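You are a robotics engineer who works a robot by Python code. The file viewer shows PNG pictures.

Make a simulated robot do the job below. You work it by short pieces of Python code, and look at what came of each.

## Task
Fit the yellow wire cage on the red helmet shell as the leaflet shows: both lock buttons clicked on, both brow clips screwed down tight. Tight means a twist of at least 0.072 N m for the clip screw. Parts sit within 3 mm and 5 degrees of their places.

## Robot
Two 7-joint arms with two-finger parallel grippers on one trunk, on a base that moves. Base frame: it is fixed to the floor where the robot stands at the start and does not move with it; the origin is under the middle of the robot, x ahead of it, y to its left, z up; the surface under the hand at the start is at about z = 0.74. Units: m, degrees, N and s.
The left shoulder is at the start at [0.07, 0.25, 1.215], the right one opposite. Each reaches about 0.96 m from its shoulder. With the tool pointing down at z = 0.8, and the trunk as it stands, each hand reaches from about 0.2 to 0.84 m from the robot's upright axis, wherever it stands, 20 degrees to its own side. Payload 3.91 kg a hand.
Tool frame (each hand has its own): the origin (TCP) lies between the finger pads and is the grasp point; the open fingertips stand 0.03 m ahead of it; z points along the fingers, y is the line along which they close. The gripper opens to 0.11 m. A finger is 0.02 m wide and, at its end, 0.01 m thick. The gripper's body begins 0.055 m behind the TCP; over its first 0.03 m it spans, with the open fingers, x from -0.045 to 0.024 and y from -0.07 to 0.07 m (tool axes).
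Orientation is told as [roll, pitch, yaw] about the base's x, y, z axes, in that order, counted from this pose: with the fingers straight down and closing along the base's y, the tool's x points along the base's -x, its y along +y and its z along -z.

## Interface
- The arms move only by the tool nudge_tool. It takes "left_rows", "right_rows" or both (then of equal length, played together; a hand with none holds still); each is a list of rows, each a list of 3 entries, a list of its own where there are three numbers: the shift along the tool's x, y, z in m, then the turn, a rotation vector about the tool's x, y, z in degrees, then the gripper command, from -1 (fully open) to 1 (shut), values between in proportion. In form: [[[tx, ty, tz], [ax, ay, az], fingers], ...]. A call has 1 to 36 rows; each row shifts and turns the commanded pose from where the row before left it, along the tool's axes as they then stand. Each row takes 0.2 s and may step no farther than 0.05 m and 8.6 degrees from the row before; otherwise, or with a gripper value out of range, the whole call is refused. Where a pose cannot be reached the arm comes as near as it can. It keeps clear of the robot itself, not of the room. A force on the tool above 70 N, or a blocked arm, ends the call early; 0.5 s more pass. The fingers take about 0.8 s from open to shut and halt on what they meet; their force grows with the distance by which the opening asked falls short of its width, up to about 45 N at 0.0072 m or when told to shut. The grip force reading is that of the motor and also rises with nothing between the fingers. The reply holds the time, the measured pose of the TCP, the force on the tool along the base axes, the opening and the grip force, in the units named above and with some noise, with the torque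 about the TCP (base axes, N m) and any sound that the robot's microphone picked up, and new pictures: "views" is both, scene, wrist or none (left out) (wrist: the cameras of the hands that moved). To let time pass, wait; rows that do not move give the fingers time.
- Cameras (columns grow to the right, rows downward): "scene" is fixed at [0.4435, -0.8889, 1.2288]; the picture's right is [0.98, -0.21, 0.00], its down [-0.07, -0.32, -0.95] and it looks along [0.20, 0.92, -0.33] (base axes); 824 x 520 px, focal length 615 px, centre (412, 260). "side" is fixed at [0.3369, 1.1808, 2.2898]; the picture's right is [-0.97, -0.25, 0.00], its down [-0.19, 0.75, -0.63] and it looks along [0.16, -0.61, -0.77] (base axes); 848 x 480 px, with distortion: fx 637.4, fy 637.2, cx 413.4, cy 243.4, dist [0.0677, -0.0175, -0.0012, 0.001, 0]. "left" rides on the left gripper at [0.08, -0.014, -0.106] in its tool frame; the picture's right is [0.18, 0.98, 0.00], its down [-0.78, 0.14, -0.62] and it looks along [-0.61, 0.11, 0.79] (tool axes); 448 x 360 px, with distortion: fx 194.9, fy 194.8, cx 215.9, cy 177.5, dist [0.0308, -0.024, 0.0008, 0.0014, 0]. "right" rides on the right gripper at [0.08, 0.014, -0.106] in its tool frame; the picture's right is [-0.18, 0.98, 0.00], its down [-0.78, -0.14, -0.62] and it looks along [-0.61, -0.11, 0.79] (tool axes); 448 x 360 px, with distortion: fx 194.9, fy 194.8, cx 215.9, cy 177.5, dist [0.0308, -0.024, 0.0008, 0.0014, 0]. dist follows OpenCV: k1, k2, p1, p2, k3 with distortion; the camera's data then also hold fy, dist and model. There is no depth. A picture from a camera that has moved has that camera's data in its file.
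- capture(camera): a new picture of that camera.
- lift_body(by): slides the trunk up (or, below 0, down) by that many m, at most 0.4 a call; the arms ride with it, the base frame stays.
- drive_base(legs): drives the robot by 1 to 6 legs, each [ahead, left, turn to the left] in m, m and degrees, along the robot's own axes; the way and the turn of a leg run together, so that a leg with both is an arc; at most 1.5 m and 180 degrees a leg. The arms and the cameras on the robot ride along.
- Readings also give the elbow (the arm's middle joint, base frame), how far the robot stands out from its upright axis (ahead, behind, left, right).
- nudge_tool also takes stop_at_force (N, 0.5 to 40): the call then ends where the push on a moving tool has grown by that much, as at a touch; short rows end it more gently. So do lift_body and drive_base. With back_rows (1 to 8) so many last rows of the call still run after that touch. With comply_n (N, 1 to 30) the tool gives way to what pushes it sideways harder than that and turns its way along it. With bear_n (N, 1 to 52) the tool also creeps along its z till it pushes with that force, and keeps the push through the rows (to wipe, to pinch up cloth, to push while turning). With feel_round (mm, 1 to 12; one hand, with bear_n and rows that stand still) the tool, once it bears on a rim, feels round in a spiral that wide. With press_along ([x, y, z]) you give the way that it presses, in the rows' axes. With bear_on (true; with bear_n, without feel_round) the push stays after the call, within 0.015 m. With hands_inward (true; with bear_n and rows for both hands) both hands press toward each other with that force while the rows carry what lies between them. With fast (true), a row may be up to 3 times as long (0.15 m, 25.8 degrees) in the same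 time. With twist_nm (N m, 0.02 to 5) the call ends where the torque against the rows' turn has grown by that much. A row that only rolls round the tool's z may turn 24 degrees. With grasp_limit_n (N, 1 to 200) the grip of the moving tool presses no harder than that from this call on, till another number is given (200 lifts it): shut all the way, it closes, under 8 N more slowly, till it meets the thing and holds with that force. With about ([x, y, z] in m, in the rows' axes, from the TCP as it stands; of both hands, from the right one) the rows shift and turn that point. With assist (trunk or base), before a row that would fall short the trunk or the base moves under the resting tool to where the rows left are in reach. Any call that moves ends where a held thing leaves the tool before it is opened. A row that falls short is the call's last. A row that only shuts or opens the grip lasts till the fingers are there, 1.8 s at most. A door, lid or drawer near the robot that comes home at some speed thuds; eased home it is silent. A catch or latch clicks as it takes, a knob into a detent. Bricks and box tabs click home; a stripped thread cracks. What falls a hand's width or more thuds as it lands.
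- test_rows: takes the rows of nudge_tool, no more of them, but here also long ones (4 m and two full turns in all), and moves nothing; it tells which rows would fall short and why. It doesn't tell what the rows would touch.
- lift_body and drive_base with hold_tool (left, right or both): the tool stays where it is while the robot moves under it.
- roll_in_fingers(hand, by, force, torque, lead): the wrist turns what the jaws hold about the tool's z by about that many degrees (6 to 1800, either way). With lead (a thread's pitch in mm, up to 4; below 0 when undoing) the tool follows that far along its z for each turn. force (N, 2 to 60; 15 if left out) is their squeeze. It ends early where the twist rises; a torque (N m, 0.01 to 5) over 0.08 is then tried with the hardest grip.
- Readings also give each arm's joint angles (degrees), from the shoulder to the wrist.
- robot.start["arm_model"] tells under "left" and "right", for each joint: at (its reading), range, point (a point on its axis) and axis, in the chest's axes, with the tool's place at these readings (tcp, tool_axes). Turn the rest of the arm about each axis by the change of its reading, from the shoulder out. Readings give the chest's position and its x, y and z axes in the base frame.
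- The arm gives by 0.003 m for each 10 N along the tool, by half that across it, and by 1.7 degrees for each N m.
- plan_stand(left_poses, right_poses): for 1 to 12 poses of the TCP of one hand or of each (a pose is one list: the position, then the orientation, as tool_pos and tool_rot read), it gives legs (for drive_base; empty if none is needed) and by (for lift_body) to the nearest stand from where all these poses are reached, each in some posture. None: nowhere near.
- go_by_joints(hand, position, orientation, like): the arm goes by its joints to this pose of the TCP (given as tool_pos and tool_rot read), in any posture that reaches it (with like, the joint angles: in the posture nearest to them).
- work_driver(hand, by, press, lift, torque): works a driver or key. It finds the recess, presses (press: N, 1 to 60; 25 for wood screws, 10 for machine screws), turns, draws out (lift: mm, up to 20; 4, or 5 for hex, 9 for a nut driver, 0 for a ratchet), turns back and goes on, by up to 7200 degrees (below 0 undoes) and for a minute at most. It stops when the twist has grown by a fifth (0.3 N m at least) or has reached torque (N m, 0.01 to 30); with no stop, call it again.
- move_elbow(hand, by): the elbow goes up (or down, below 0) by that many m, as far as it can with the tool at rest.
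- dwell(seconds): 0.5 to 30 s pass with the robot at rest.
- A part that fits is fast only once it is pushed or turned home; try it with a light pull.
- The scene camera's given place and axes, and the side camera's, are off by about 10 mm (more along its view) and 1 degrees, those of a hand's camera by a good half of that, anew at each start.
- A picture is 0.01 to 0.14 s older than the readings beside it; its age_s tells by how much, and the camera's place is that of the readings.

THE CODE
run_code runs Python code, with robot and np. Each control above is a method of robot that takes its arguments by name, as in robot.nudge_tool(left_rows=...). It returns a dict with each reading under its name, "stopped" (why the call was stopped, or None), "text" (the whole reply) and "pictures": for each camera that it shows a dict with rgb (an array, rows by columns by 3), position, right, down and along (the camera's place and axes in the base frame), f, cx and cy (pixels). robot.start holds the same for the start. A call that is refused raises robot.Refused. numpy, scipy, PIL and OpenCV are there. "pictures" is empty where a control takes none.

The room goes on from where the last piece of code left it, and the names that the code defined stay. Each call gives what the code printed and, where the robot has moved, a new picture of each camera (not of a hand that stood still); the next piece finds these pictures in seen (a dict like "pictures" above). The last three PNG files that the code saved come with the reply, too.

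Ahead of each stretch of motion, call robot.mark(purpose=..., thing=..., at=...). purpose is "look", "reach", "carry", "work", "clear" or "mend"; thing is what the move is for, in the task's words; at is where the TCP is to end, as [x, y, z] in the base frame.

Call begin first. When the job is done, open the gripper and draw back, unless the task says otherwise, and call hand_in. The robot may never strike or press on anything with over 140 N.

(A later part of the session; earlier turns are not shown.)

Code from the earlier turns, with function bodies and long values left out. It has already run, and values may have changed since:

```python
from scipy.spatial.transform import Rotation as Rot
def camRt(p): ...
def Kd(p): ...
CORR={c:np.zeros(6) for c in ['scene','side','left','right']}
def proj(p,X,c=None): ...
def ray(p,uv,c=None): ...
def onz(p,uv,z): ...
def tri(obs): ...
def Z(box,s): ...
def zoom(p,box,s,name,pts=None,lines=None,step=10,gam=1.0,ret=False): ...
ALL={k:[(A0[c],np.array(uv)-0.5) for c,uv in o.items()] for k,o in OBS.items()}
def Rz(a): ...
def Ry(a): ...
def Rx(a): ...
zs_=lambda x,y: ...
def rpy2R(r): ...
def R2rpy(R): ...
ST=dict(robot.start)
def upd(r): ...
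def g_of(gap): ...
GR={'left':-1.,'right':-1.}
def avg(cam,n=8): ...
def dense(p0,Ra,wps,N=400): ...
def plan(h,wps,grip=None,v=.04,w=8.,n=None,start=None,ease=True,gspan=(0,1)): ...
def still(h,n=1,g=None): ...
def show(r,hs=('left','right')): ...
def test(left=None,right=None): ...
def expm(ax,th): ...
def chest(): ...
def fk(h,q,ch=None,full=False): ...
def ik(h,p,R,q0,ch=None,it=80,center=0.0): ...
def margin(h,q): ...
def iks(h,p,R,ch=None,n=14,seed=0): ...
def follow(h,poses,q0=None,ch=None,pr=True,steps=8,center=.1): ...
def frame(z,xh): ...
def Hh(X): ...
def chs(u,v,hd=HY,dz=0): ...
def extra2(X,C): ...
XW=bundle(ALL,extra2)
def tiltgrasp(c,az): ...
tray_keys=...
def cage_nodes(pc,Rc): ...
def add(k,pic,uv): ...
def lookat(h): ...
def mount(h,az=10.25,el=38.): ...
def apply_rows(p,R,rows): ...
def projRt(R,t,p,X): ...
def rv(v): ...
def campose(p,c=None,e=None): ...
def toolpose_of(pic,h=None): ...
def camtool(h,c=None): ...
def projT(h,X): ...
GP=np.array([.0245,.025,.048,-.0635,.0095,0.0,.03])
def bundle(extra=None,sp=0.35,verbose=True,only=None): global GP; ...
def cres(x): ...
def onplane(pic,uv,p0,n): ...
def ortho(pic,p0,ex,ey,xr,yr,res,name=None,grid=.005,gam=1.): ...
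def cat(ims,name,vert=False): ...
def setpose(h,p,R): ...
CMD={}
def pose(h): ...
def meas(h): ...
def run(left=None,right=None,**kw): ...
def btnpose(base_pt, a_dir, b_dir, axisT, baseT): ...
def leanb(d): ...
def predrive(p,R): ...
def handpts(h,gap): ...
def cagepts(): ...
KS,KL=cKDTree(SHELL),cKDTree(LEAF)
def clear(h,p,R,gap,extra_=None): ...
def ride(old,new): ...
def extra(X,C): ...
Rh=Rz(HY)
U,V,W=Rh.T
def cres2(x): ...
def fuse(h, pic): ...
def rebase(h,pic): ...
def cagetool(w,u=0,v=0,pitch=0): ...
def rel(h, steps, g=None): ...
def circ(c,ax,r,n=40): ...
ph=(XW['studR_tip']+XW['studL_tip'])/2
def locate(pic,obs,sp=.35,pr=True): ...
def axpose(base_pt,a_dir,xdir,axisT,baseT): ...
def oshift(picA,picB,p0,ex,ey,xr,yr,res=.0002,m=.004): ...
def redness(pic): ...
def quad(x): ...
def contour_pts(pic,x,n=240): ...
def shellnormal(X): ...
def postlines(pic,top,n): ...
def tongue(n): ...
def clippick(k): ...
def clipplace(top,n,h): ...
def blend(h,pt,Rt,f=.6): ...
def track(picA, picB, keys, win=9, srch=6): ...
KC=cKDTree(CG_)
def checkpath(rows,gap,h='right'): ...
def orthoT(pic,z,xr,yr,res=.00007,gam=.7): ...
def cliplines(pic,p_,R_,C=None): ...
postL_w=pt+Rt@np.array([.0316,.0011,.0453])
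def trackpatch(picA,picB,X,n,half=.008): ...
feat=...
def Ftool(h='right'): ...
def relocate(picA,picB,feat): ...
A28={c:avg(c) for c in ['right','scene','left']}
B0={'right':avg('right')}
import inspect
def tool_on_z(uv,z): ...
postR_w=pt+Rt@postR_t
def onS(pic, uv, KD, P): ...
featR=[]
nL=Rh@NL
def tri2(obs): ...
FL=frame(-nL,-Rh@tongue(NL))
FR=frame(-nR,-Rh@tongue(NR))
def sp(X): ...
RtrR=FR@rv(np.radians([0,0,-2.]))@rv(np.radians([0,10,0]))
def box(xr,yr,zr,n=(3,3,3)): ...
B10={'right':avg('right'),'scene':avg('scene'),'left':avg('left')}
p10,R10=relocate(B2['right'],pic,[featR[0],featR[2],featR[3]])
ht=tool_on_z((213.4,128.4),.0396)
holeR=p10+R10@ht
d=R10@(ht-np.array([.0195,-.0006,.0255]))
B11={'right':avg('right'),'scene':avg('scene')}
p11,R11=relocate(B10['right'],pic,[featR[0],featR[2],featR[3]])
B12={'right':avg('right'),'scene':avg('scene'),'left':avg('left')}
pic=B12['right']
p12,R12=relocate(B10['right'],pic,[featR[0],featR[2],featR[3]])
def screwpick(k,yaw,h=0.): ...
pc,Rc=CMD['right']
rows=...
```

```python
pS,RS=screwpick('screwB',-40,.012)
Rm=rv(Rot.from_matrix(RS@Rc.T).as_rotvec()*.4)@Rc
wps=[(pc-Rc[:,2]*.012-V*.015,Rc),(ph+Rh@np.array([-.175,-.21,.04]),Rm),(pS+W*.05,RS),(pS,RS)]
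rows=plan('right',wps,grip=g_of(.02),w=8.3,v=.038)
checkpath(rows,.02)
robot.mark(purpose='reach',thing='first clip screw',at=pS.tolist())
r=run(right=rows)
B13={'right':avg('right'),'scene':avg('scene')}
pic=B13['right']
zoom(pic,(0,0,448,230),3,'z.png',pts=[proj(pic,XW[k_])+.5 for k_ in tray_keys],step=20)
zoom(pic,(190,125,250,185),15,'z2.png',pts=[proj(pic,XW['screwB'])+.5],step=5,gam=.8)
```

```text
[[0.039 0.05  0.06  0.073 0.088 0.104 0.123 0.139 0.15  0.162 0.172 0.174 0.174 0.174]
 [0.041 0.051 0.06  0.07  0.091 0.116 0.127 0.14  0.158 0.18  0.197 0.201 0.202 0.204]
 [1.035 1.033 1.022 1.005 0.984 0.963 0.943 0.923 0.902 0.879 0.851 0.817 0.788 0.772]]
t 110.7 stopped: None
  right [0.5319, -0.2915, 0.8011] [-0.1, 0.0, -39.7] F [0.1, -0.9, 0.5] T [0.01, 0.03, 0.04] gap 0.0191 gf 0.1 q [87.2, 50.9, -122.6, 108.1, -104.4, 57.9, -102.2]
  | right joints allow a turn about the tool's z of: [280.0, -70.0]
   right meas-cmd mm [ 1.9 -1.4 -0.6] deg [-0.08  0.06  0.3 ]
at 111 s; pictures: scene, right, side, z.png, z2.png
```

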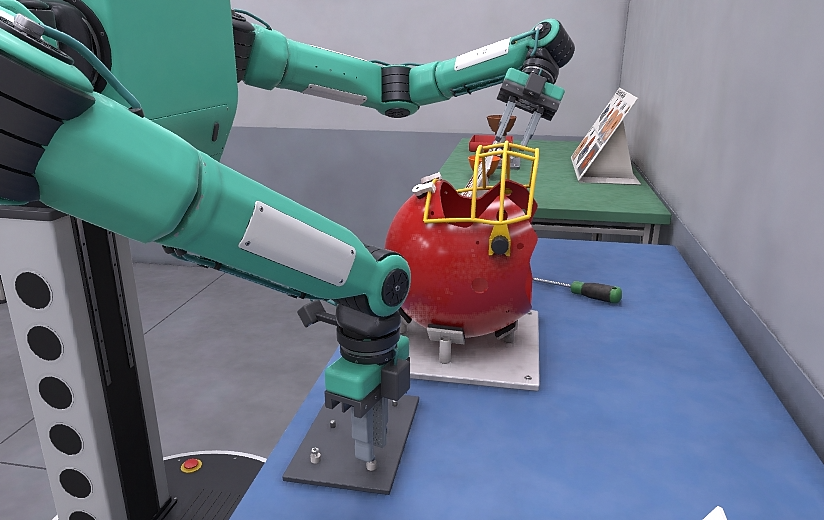

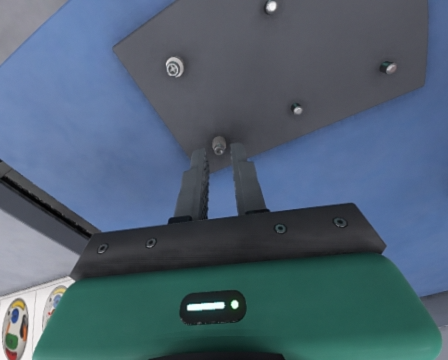

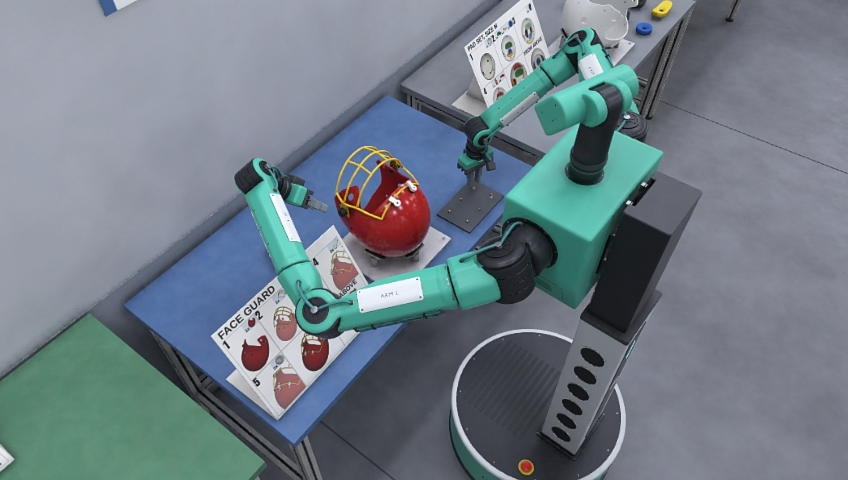

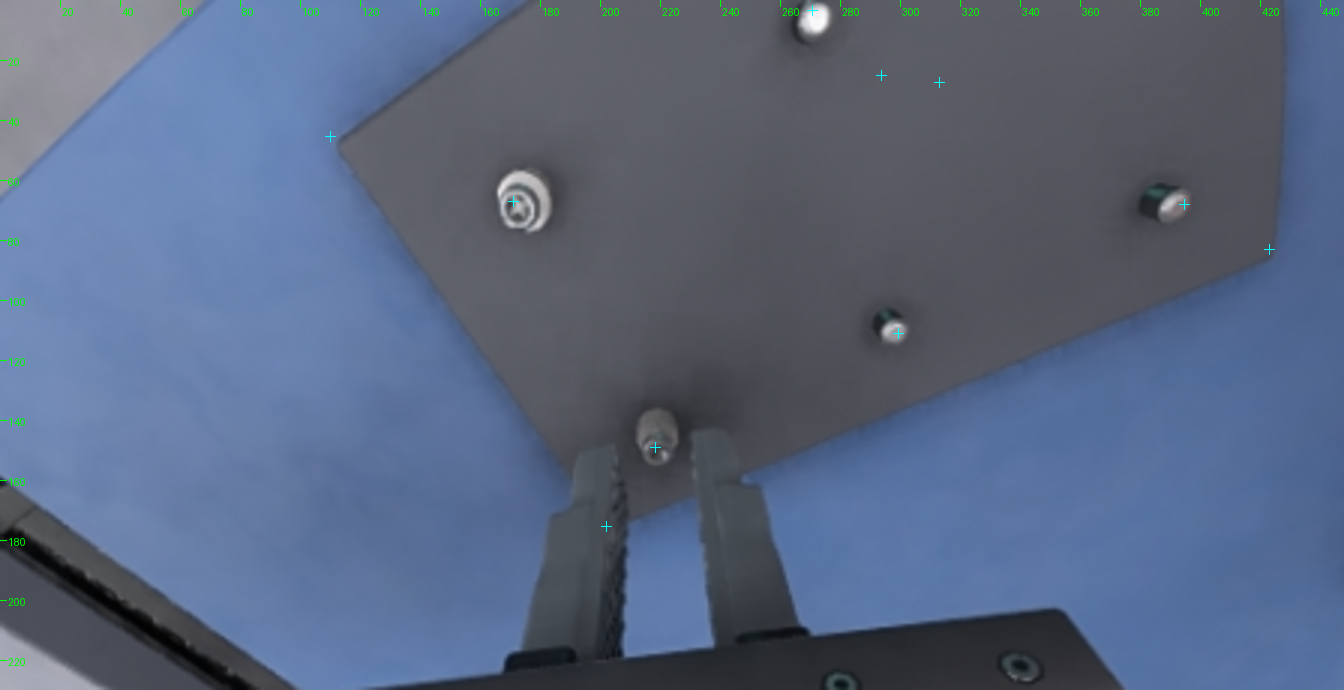

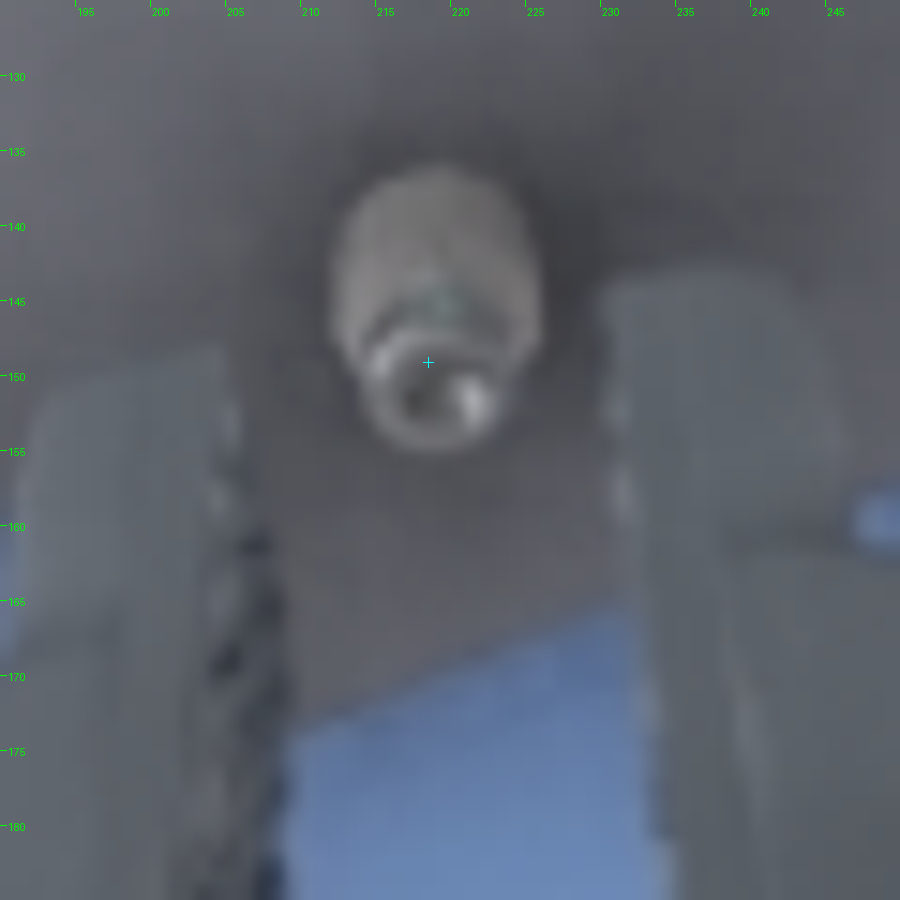

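```python
pic=B13['right']
ims=[zoom(pic,b_,12,None,step=5,gam=.7,ret=True) for b_ in ((155,50,190,85),(100,32,135,67),(280,92,315,127),(372,50,407,85))]
ims2=[zoom(pic,b_,12,None,step=5,gam=.7,ret=True) for b_ in ((405,68,440,103),(254,0,289,35))]+[zoom(B0['right'],b_,12,None,step=5,gam=.7,ret=True) for b_ in ((292,105,327,140),(285,170,320,205))]
cat(ims,'z.png'); cat(ims2,'z2.png')
zoom(B13['scene'],(295,420,400,480),12,'z3.png',gam=.8,step=5)
print({k_:XW[k_].round(4) for k_ in tray_keys}); print(CORR)
```

```text
{'tray_far_right': array([ 0.6207, -0.1503,  0.7458]), 'tray_far_left': array([ 0.5025, -0.1   ,  0.7458]), 'tray_near_left': array([ 0.4252, -0.2831,  0.7459]), 'tray_near_right': array([ 0.5437, -0.3329,  0.7462]), 'clipA_hole': array([ 0.5579, -0.2258,  0.7588]), 'clipB_hole': array([ 0.5831, -0.1662,  0.7588]), 'screwA': array([ 0.4657, -0.2629,  0.7628]), 'screwB': array([ 0.53  , -0.2901,  0.7627]), 'pinA': array([ 0.4927, -0.1987,  0.7553]), 'btnA_top': array([ 0.5102, -0.1973,  0.7608]), 'btnB_top': array([ 0.5146, -0.1559,  0.761 ])}
{'scene': array([-0.0159,  0.0046, -0.0017,  0.0044, -0.0013, -0.0082]), 'side': array([-0.0098, -0.0114, -0.0009,  0.0086, -0.001 ,  0.0048]), 'left': array([-0.0007,  0.0008,  0.0023, -0.0012, -0.0001,  0.0022]), 'right': array([-0.0072,  0.0042,  0.0025, -0.0032, -0.0023, -0.006 ])}
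at 111 s; pictures: z.png, z2.png, z3.png
```

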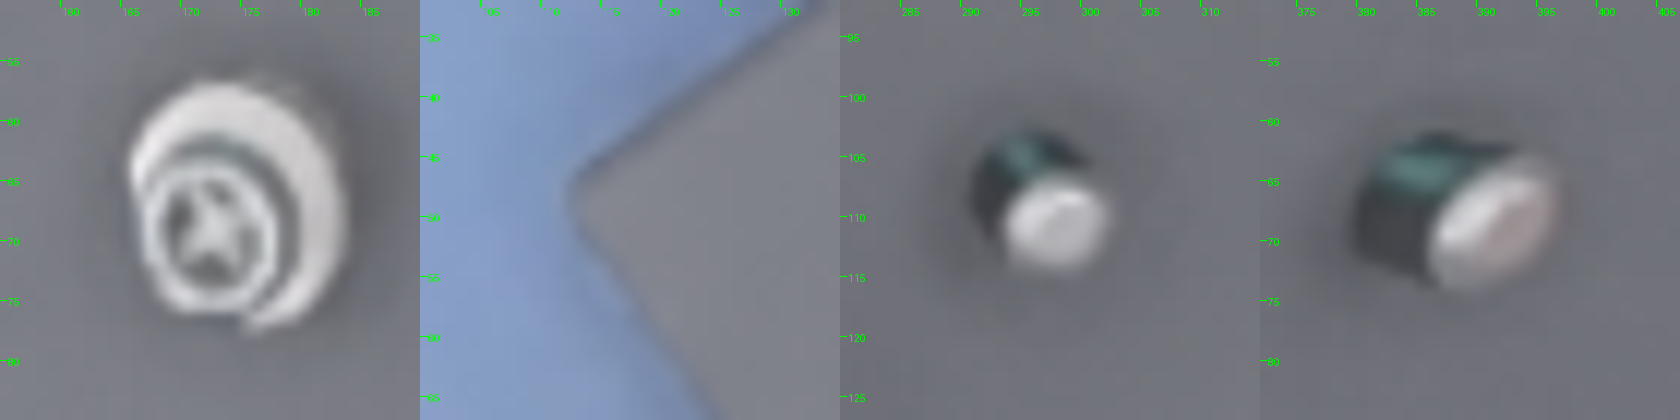

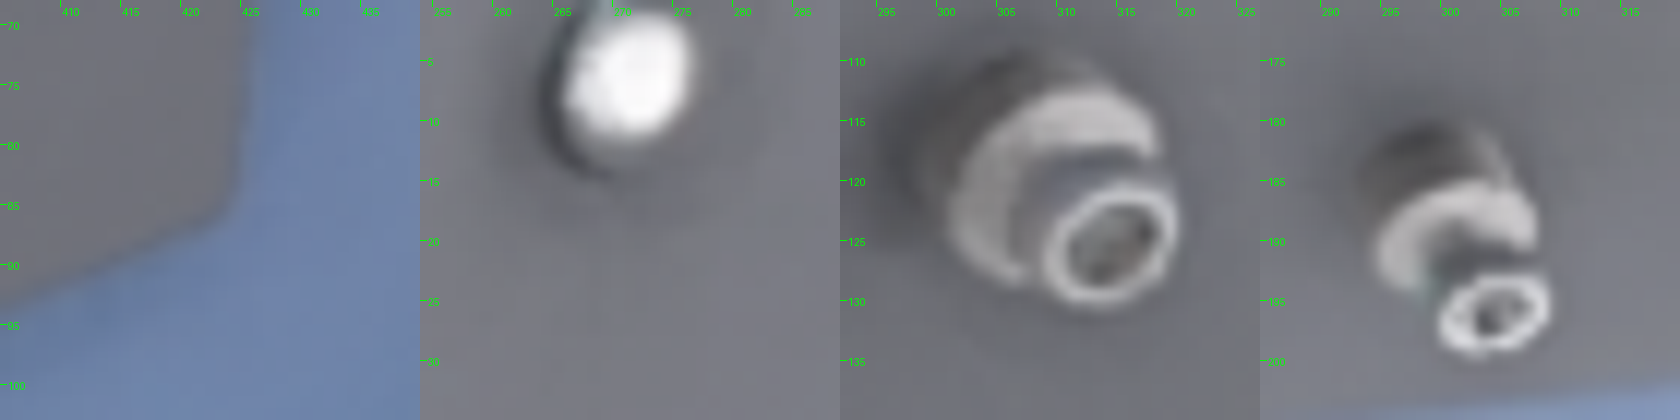

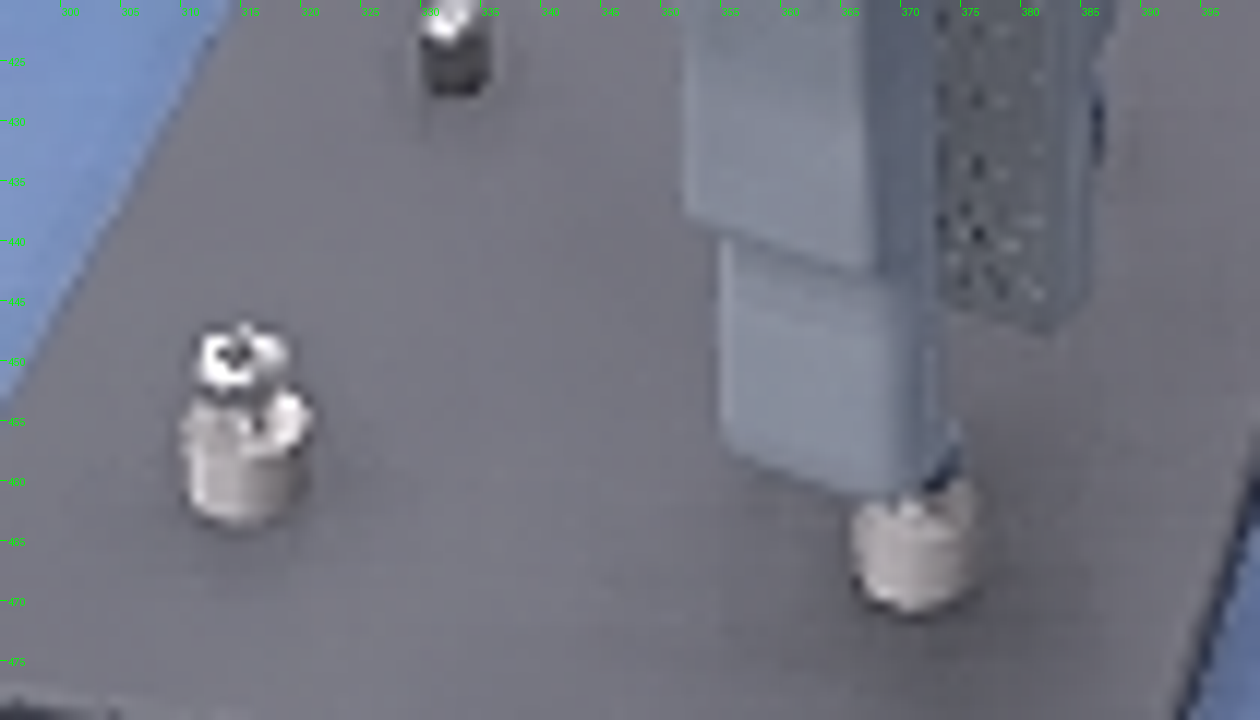

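```python
import copy
SAVE=dict(CORR=copy.deepcopy(CORR),XW=copy.deepcopy(XW),GP=GP.copy(),ALL={k_:list(v_) for k_,v_ in ALL.items()})
pic=B13['right']
for k_ in ('screwA','screwB','tray_near_left','tray_far_right','pinA'): print(k_,[(o[0]['name'],o[1].round(1)) for o in ALL[k_]])
ob=[('screwA',(172.6,69.3)),('screwB',(218.7,151.2)),('tray_near_left',(111.5,48.2)),('tray_far_right',(424.3,86.4)),('pinA',(271.4,6.0))]
p13,R13=locate(pic,ob)
print(R13.T@(XW['screwB']-p13), p13-meas('right')[0])
for k_,uv in (('clipA_hole',(298,110.2)),('clipB_hole',(391.7,68.7))):
    o,d_=ray(pic,np.array(uv)-.5); t_=((XW[k_]-o)[:2]@d_[:2])/(d_[:2]@d_[:2]); print(k_,o+t_*d_-XW[k_])
def screwlines(pic,top,n=W,ds=((0,.0032),(.0008,.004),(.0031,.004),(.0075,.006),(.017,.006))):
    return [proj(pic,circ(top-n*d_,n,r_))+.5 for d_,r_ in ds]
ims=[zoom(pc_,b_,14,None,step=5,gam=.7,ret=True,lines=screwlines(pc_,XW[k_])) for pc_,b_,k_ in ((pic,(158,50,190,85),'screwA'),(pic,(203,128,235,163),'screwB'),(B0['right'],(293,103,325,138),'screwB'),(B0['right'],(286,170,318,205),'screwA'))]
cat(ims,'z.png')
ims=[zoom(B12['scene'],b_,22,None,step=5,gam=.7,ret=True,lines=screwlines(B12['scene'],XW[k_]) if l_ else None) for b_,k_,l_ in (((305,442,325,468),'screwA',0),((305,442,325,468),'screwA',1),((361,450,381,476),'screwB',0),((361,450,381,476),'screwB',1))]
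cat(ims,'z2.png')
```

```text
screwA [('scene', array([314.3, 449. ])), ('side', array([490.3, 193.7])), ('left', array([278.3, 119.8])), ('right', array([296.7, 160.7])), ('right', array([307.5, 185.5])), ('right', array([364.7, 168.9]))]
screwB [('scene', array([370.5, 456. ])), ('left', array([32. , 15.5])), ('side', array([472.8, 184.8])), ('left', array([231.2,  76.3])), ('right', array([327.3,  84.7])), ('right', array([349.1, 102.5])), ('right', array([390.3,  95.7]))]
tray_near_left [('scene', array([282.2, 476.2])), ('right', array([268.1,  64.3])), ('side', array([503.7, 195.5])), ('left', array([308.3, 128.7])), ('left', array([182.7, 121.9])), ('right', array([346.5, 115. ])), ('right', array([357.5, 120.5])), ('right', array([376.9, 133.7])), ('right', array([386.3, 140.9])), ('right', array([313.1, 176.1])), ('right', array([323.3, 198.1])), ('right', array([381.1, 176.7]))]
tray_far_right [('scene', array([418.2, 396.3])), ('left', array([110.2,  72.5])), ('right', array([319.5, 135.9])), ('left', array([ 85.3, 156.7])), ('right', array([74.3, 92.9])), ('side', array([436.4, 213.8])), ('right', array([288.3,  88.7])), ('right', array([302.1,  97.7])), ('right', array([308.7, 103.1])), ('right', array([174.1,  91.7]))]
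pinA [('scene', array([332.5, 421. ])), ('right', array([307.1,  90.5])), ('left', array([75. ,  0.2])), ('side', array([478.8, 208. ])), ('left', array([231.7, 164.3])), ('right', array([ 70.5, 176.9])), ('right', array([322.9, 119.1])), ('right', array([339.1, 131.5])), ('right', array([345.9, 138.7])), ('right', array([226.3, 152.5])), ('right', array([226.7, 175.3])), ('right', array([288.3, 174.7]))]
e [-0.01  0.15  0.05] [-1.   0.7 -0.8] res [-0.4  0.2  0.5 -0.1 -0.2 -0.3 -0.2 -0.7  0.3  0.5]
[ 0.0001 -0.0001  0.0375] [-0.0017  0.0014 -0.0009]
clipA_hole [ 0.      0.0003 -0.0062]
clipB_hole [-0.0003  0.0005 -0.0047]
at 111 s; pictures: z.png, z2.png
```

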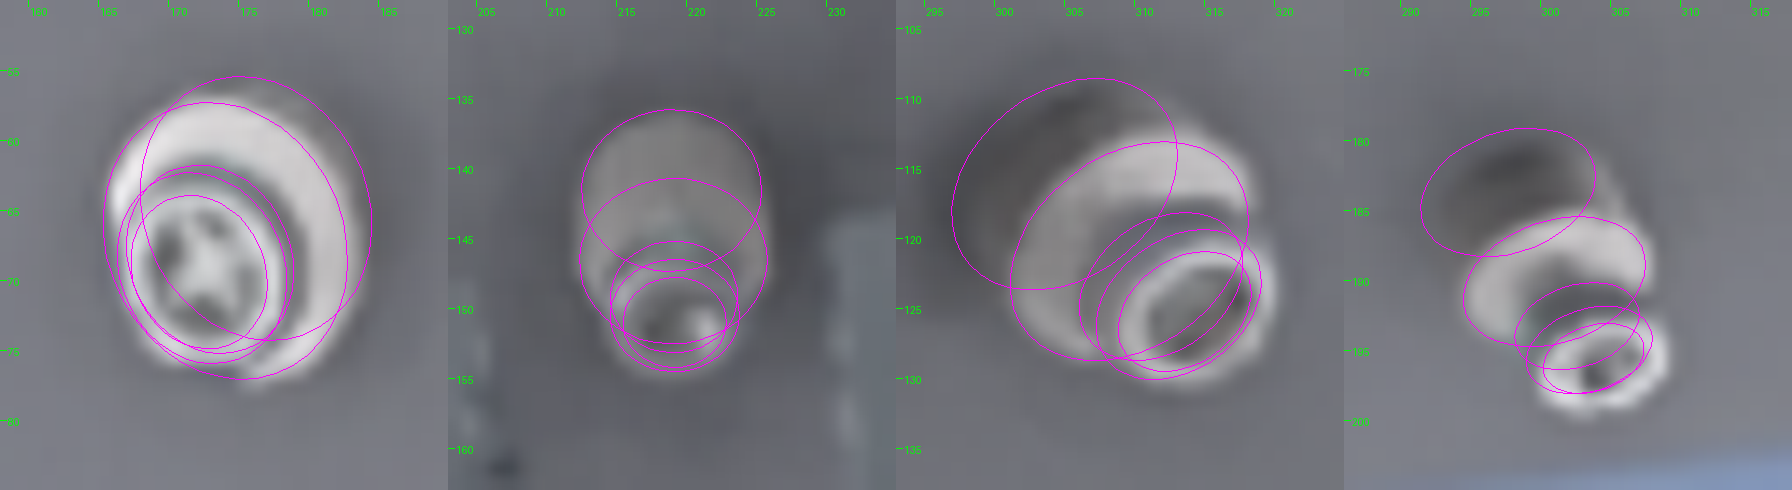

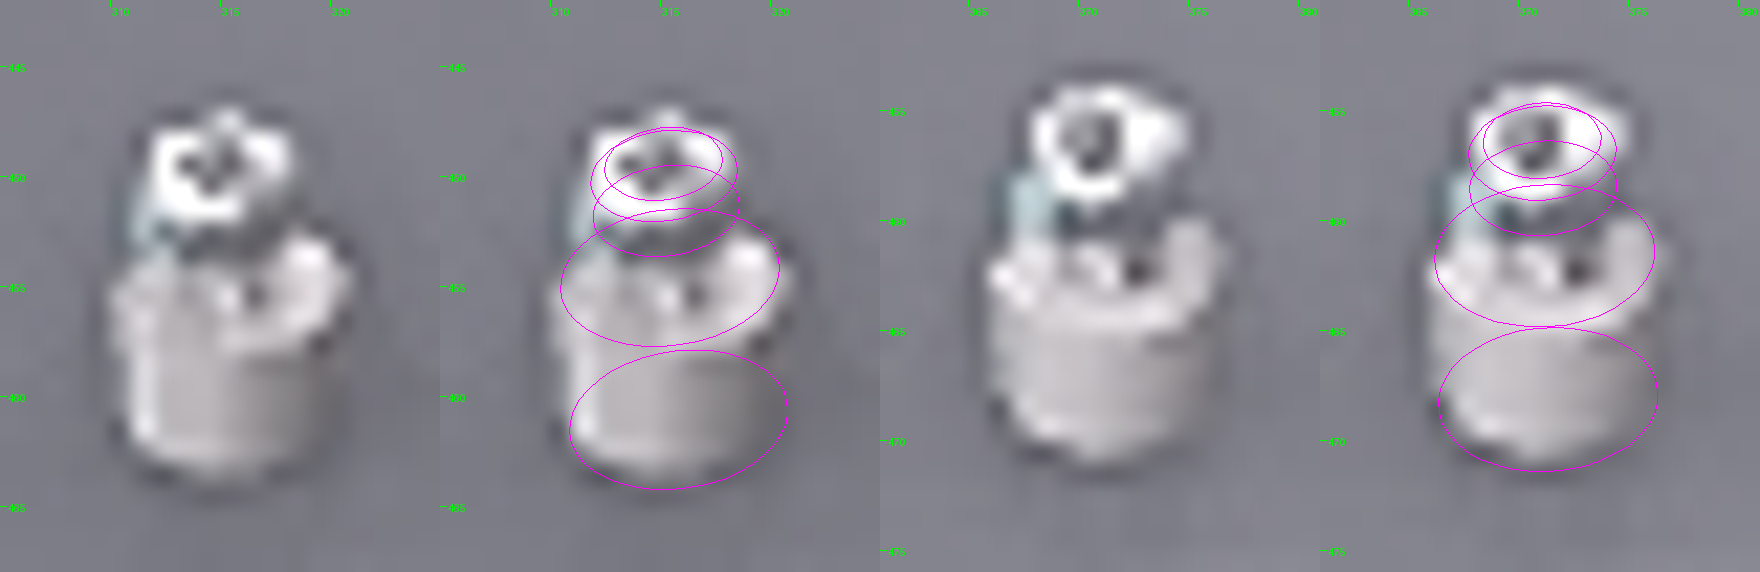

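```python
st_=tool_on_z((218.7,151.2),.0371); print(st_)
d=R13@(st_-np.array([0,0,.0268]))
robot.mark(purpose='reach',thing='first clip screw',at=(p13+d).tolist())
rows=rel('right',[(d*.35,),(d*.45,),(d*.2,)],g_of(.015))
r=run(right=rows)
B14={'right':avg('right'),'scene':avg('scene')}
pic=B14['right']
XW['pinCA']=XW['clipA_hole']+[0,.0003,-.0062]; XW['pinCB']=XW['clipB_hole']+[-.0003,.0005,-.0047]
keys2=['screwA','tray_near_left','tray_far_right','pinCA','pinCB','screwB']
ob=track(B13['right'],pic,keys2); print(ob)
p14,R14=locate(pic,ob); print(R14.T@(XW['screwB']-p14), p14-meas('right')[0])
zoom(pic,(195,135,245,185),16,'z.png',step=5,gam=.7,lines=[projT('right',circ(np.array([0,0,z_]),np.array([0,0,1.]),.004)) for z_ in (.0268,)])
```

```text
[ 0.0003 -0.0005  0.0371]
t 111.6 stopped: None
  right [0.5288, -0.2905, 0.791] [-0.1, 0.1, -39.7] F [0.2, 0.2, 0.4] T [0.02, 0.0, -0.02] gap 0.0154 gf 0.0 q [86.1, 50.3, -122.7, 107.2, -105.0, 57.1, -102.1]
  | right joints allow a turn about the tool's z of: [280.0, -70.0]
   right meas-cmd mm [-0.6 -0.2 -0.4] deg [-0.01  0.14  0.3 ]
[('screwA', array([169.4088,  73.7189])), ('tray_near_left', array([106.6571,  50.786 ])), ('tray_far_right', array([432.6809,  90.0102])), ('pinCA', array([301.8086, 115.6339])), ('pinCB', array([401.3399,  72.7666]))]
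e [-0.01  0.02  0.01] [ 0.1  0.1 -0.5] res [ 0.7 -0.  -0.4  0.1  0.5  0.2  0.  -0.2 -0.8 -0.1]
[-0.0007 -0.0001  0.0282] [ 0.0009  0.0009 -0.0001]
at 112 s; pictures: scene, right, side, z.png
```

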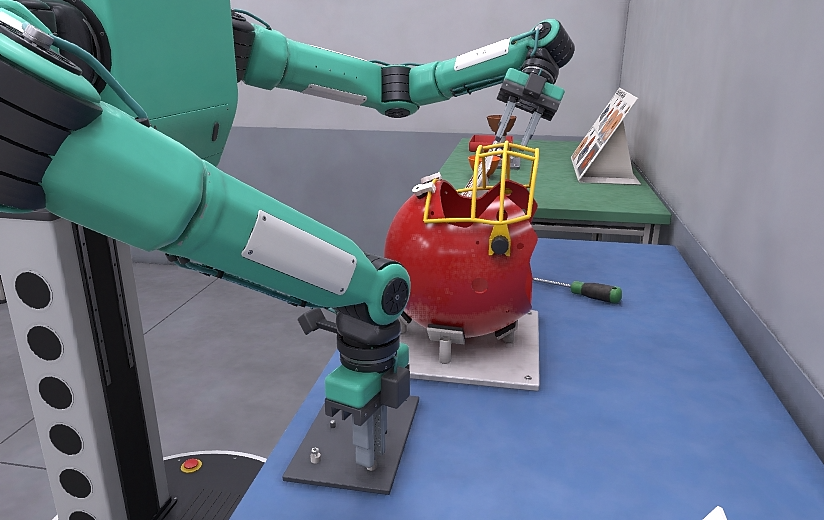

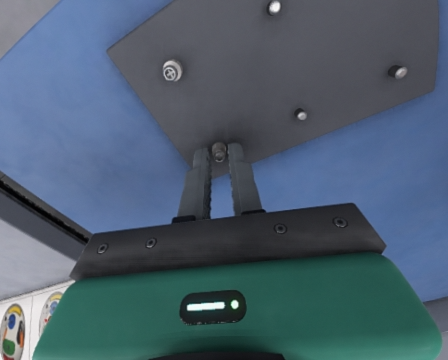

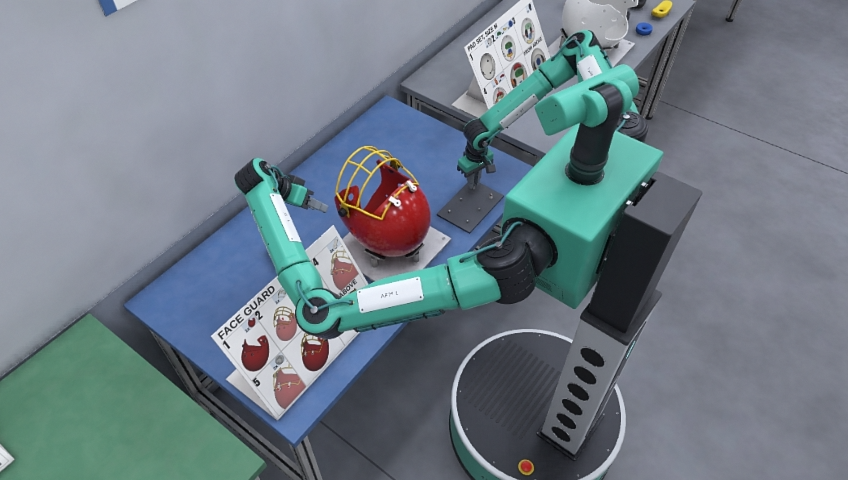

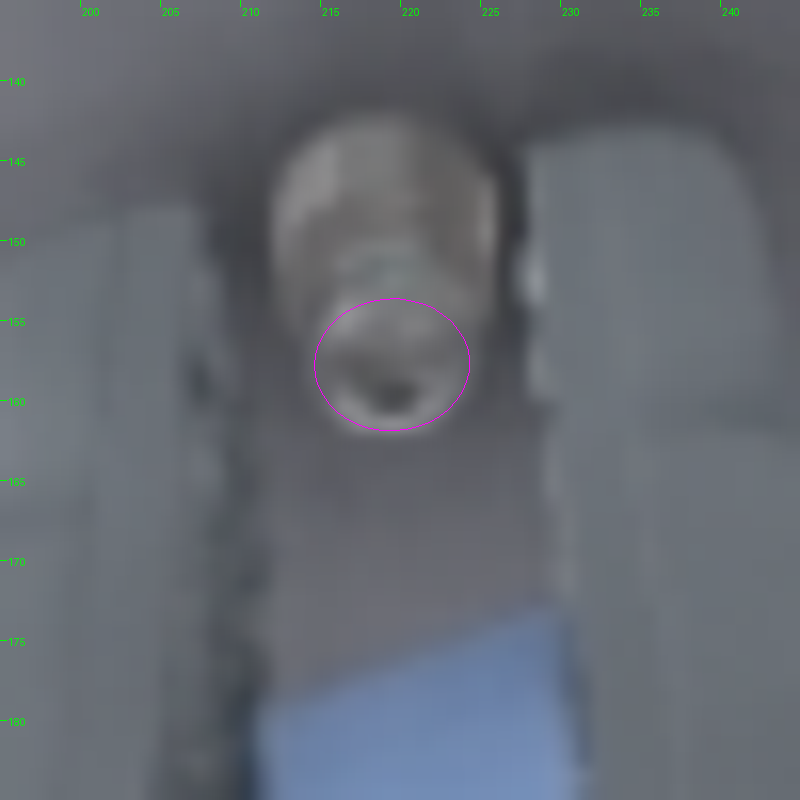

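```python
d=R14@np.array([-.0005,-.0001,.0013])
rows=rel('right',[(d,)],g_of(.012))+still('right',1,g_of(.009))+still('right',2,1.)
r=run(right=rows); print(Ftool())
B15={'right':avg('right'),'scene':avg('scene')}
pic=B15['right']
ob=track(B13['right'],pic,keys2[:-1])
p15,R15=locate(pic,ob); print(R15.T@(XW['screwB']-p15), p15-meas('right')[0])
zoom(pic,(195,135,245,185),16,'z.png',step=5,gam=.7,lines=[projT('right',circ(np.array([0,0,z_]),np.array([0,0,1.]),.004)) for z_ in (.0265,)])
zoom(B15['scene'],(345,430,400,480),16,'z2.png',gam=.8,step=5)
```

```text
t 112.5 stopped: None
  right [0.5306, -0.2906, 0.79] [-0.2, 0.2, -39.7] F [0.1, 0.4, 0.3] T [0.04, 0.0, -0.03] gap 0.0071 gf 42.6 q [86.0, 50.2, -122.6, 106.9, -104.8, 57.1, -102.3]
  | right joints allow a turn about the tool's z of: [280.0, -70.0]
   right meas-cmd mm [ 0.8  0.1 -0.1] deg [-0.03  0.28  0.3 ]
(array([ 0.1796,  0.3706, -0.3007]), array([-0.0309,  0.0257,  0.0298]))
e [-0.01  0.01  0.06] [-0.3  0.5 -0.7] res [ 0.4 -0.4 -0.3  1.1  0.1  1.4 -0.  -0.5 -0.1 -0.6]
[0.0004 0.     0.0273] [-0.0002  0.0002  0.    ]
at 113 s; pictures: scene, right, side, z.png, z2.png
```

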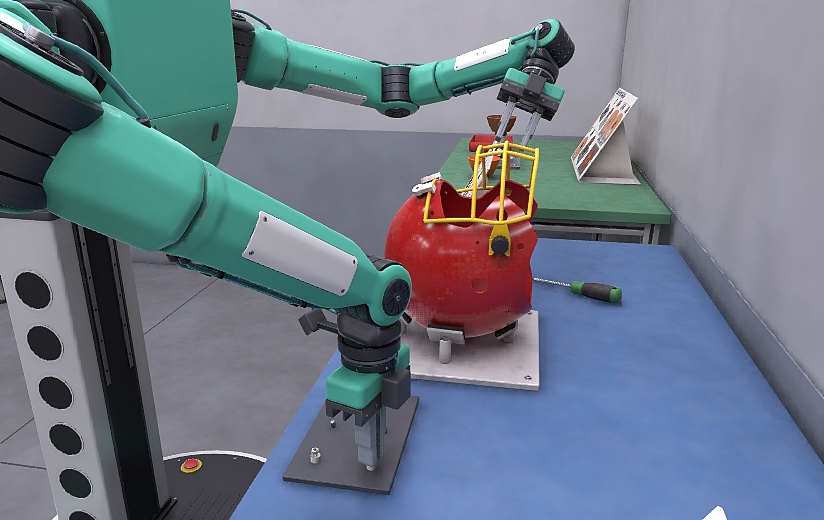

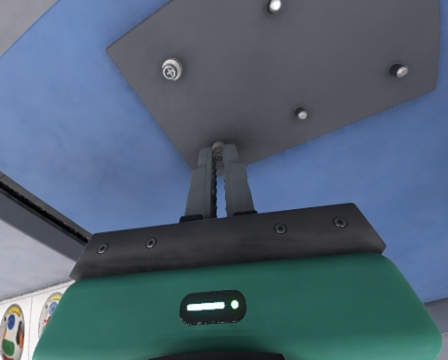

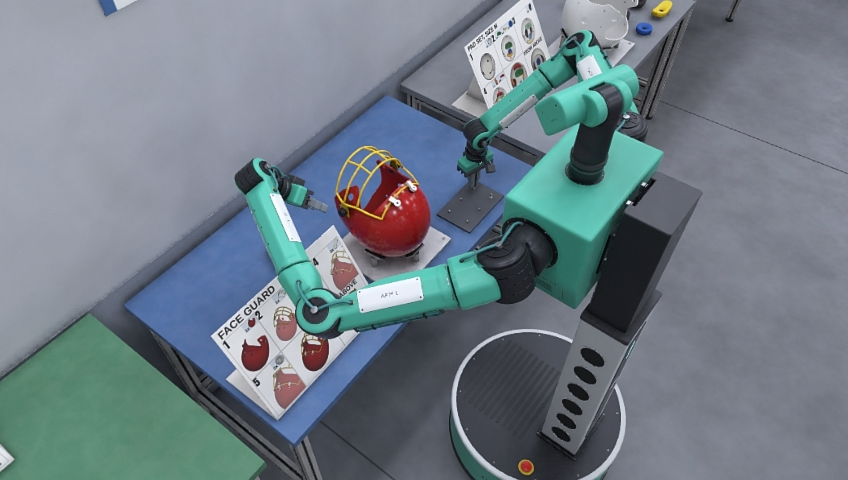

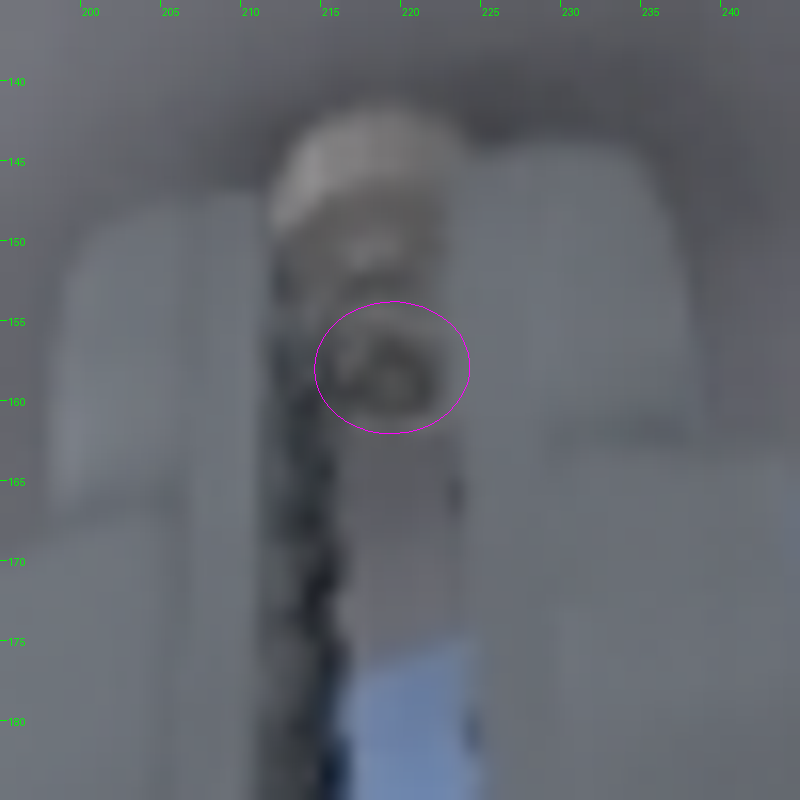

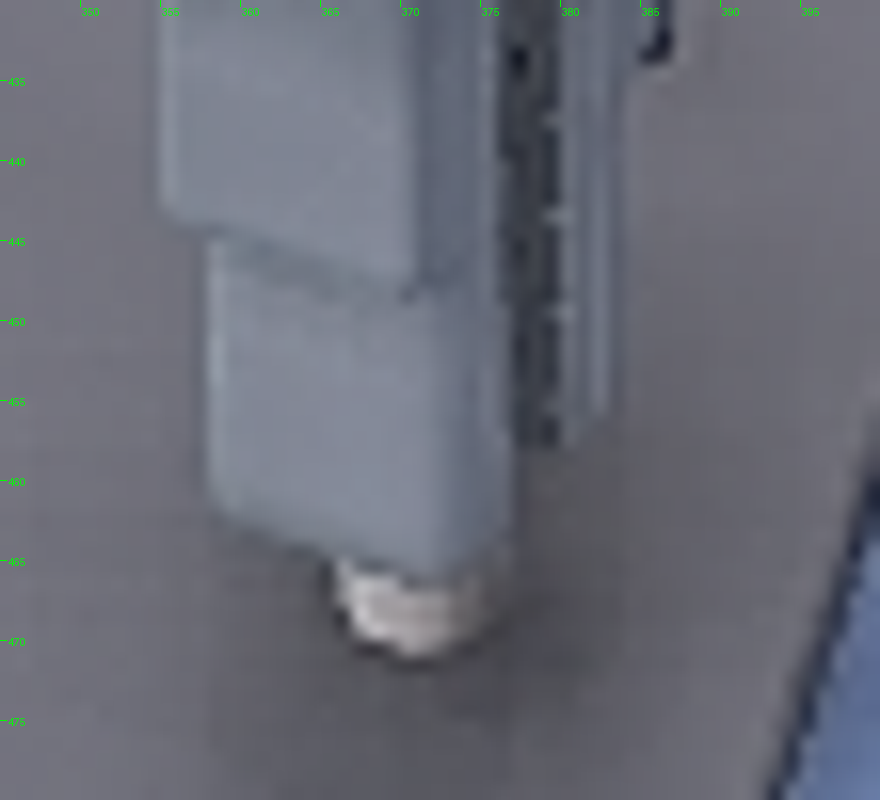

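```python
blend('right',p15,R15,.5)
pc,Rc=CMD['right']
topL=postL_w+nL*.005
pH=topL-FL[:,2]*.056
Rm=rv(Rot.from_matrix(FL@Rc.T).as_rotvec()*.3)@Rc
Rm2=rv(Rot.from_matrix(FL@Rc.T).as_rotvec()*.75)@Rc
wps=[(pc+W*.025,Rc),(ph+Rh@np.array([-.175,-.2,.04]),Rm),(ph+Rh@np.array([-.18,-.05,.125]),Rm2),(pH+nL*.015,FL),(pH,FL)]
rows=plan('right',wps,w=8.3,v=.038)
print(len(rows),np.round([r_[0] for r_ in rows[:3]],4),np.round([r_[1] for r_ in rows[:3]],2)); test(right=rows); checkpath(rows,.008)
```

```text
17 [[ 0.     -0.     -0.0169]
 [ 0.0017  0.0023 -0.0297]
 [ 0.0081  0.0125 -0.0342]] [[ 0.    0.   -0.  ]
 [ 0.48 -0.97 -0.65]
 [ 0.78 -1.59 -1.06]]
every row is in reach
[[0.174 0.171 0.158 0.143 0.126 0.111 0.099 0.092 0.092 0.083 0.075 0.068 0.06  0.054 0.055 0.054 0.038]
 [0.203 0.198 0.183 0.162 0.139 0.115 0.096 0.089 0.093 0.083 0.077 0.073 0.066 0.061 0.061 0.058 0.042]
 [0.777 0.806 0.84  0.869 0.895 0.918 0.941 0.964 0.987 1.009 1.03  1.045 1.051 1.05  1.047 1.041 1.028]]
at 113 s; pictures: scene, side
```

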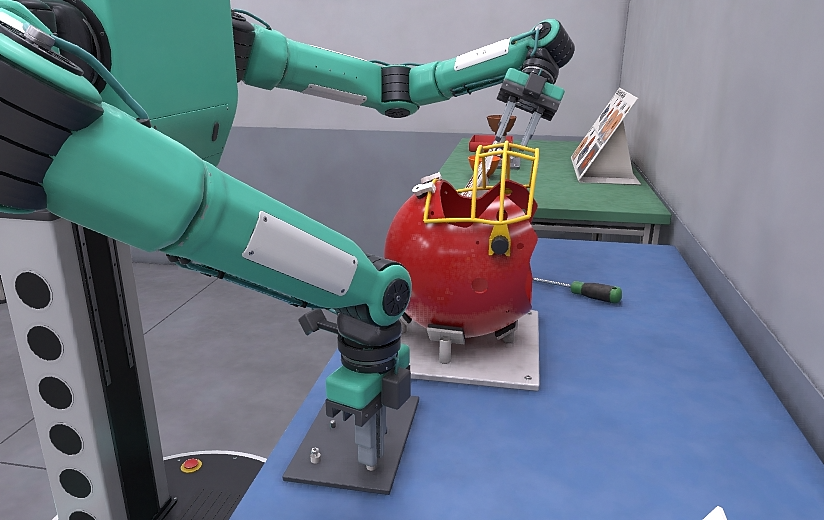

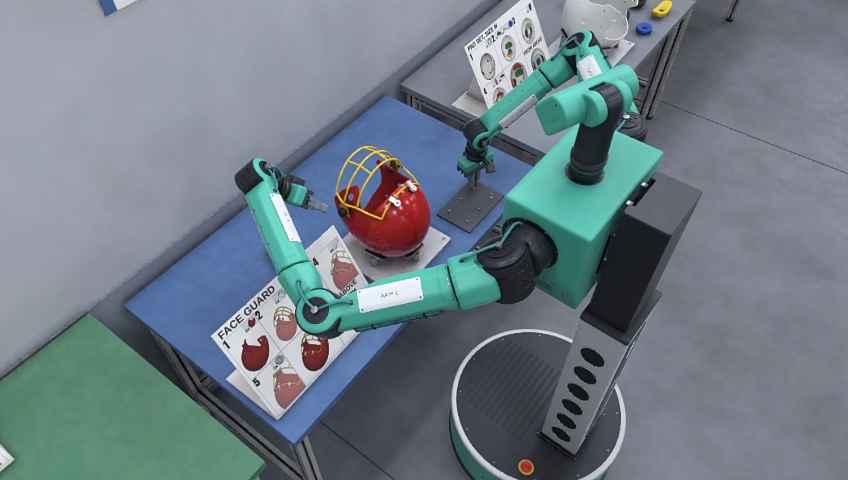

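```python
robot.mark(purpose='carry',thing='first clip screw',at=pH.tolist())
rows=rel('right',[(W*.006,)])+plan('right',wps,w=8.3,v=.038,start=(pc+W*.006,Rc))
r=run(right=rows)
B16={'right':avg('right'),'scene':avg('scene'),'left':avg('left')}
pic=B16['right']; p16,R16=relocate(A28['right'],pic,feat[1:]); print(R16.T@(postL_w-p16),R16.T@nL)
def scr(p_,R_,z0=.0268,L=.012): return [p_+circ(np.array([0,0,z_]),np.array([0,0,1.]),r_)@R_.T for z_,r_ in ((z0,.004),(z0+.0043,.004),(z0+.0043+L,.002))]
zoom(pic,(192,120,245,175),16,'z.png',step=5,gam=.7,lines=[proj(pic,l_)+.5 for l_ in scr(p16,R16)])
zoom(B16['scene'],(400,150,450,200),16,'z2.png',gam=.8,step=5,lines=[proj(B16['scene'],l_)+.5 for l_ in scr(p16,R16)])
zoom(B16['left'],(110,120,165,165),16,'z3.png',gam=.8,step=5,lines=[proj(B16['left'],l_)+.5 for l_ in scr(p16,R16)])
```

```text
t 117.2 stopped: None
  right [0.6634, 0.0981, 1.0623] [-24.1, -27.9, -11.5] F [-0.4, 0.1, 0.8] T [-0.01, 0.01, -0.01] gap 0.007 gf 42.7 q [113.5, -11.2, -107.4, 101.0, -94.4, 92.7, -77.2]
  | right joints allow a turn about the tool's z of: [250.0, -90.0]
   right meas-cmd mm [2.1 0.7 0.1] deg [-0.22 -0.16 -0.13]
3 features
e [-0.01 -0.02 -0.03] [-0.2 -0.1 -0. ] res [ 0.2 -0.2 -0.2  0.2 -0.1  0. ]
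[ 0.0001 -0.0013  0.0623] [-0.0023 -0.0058 -1.    ]
at 117 s; pictures: scene, right, side, z.png, z2.png, z3.png
```

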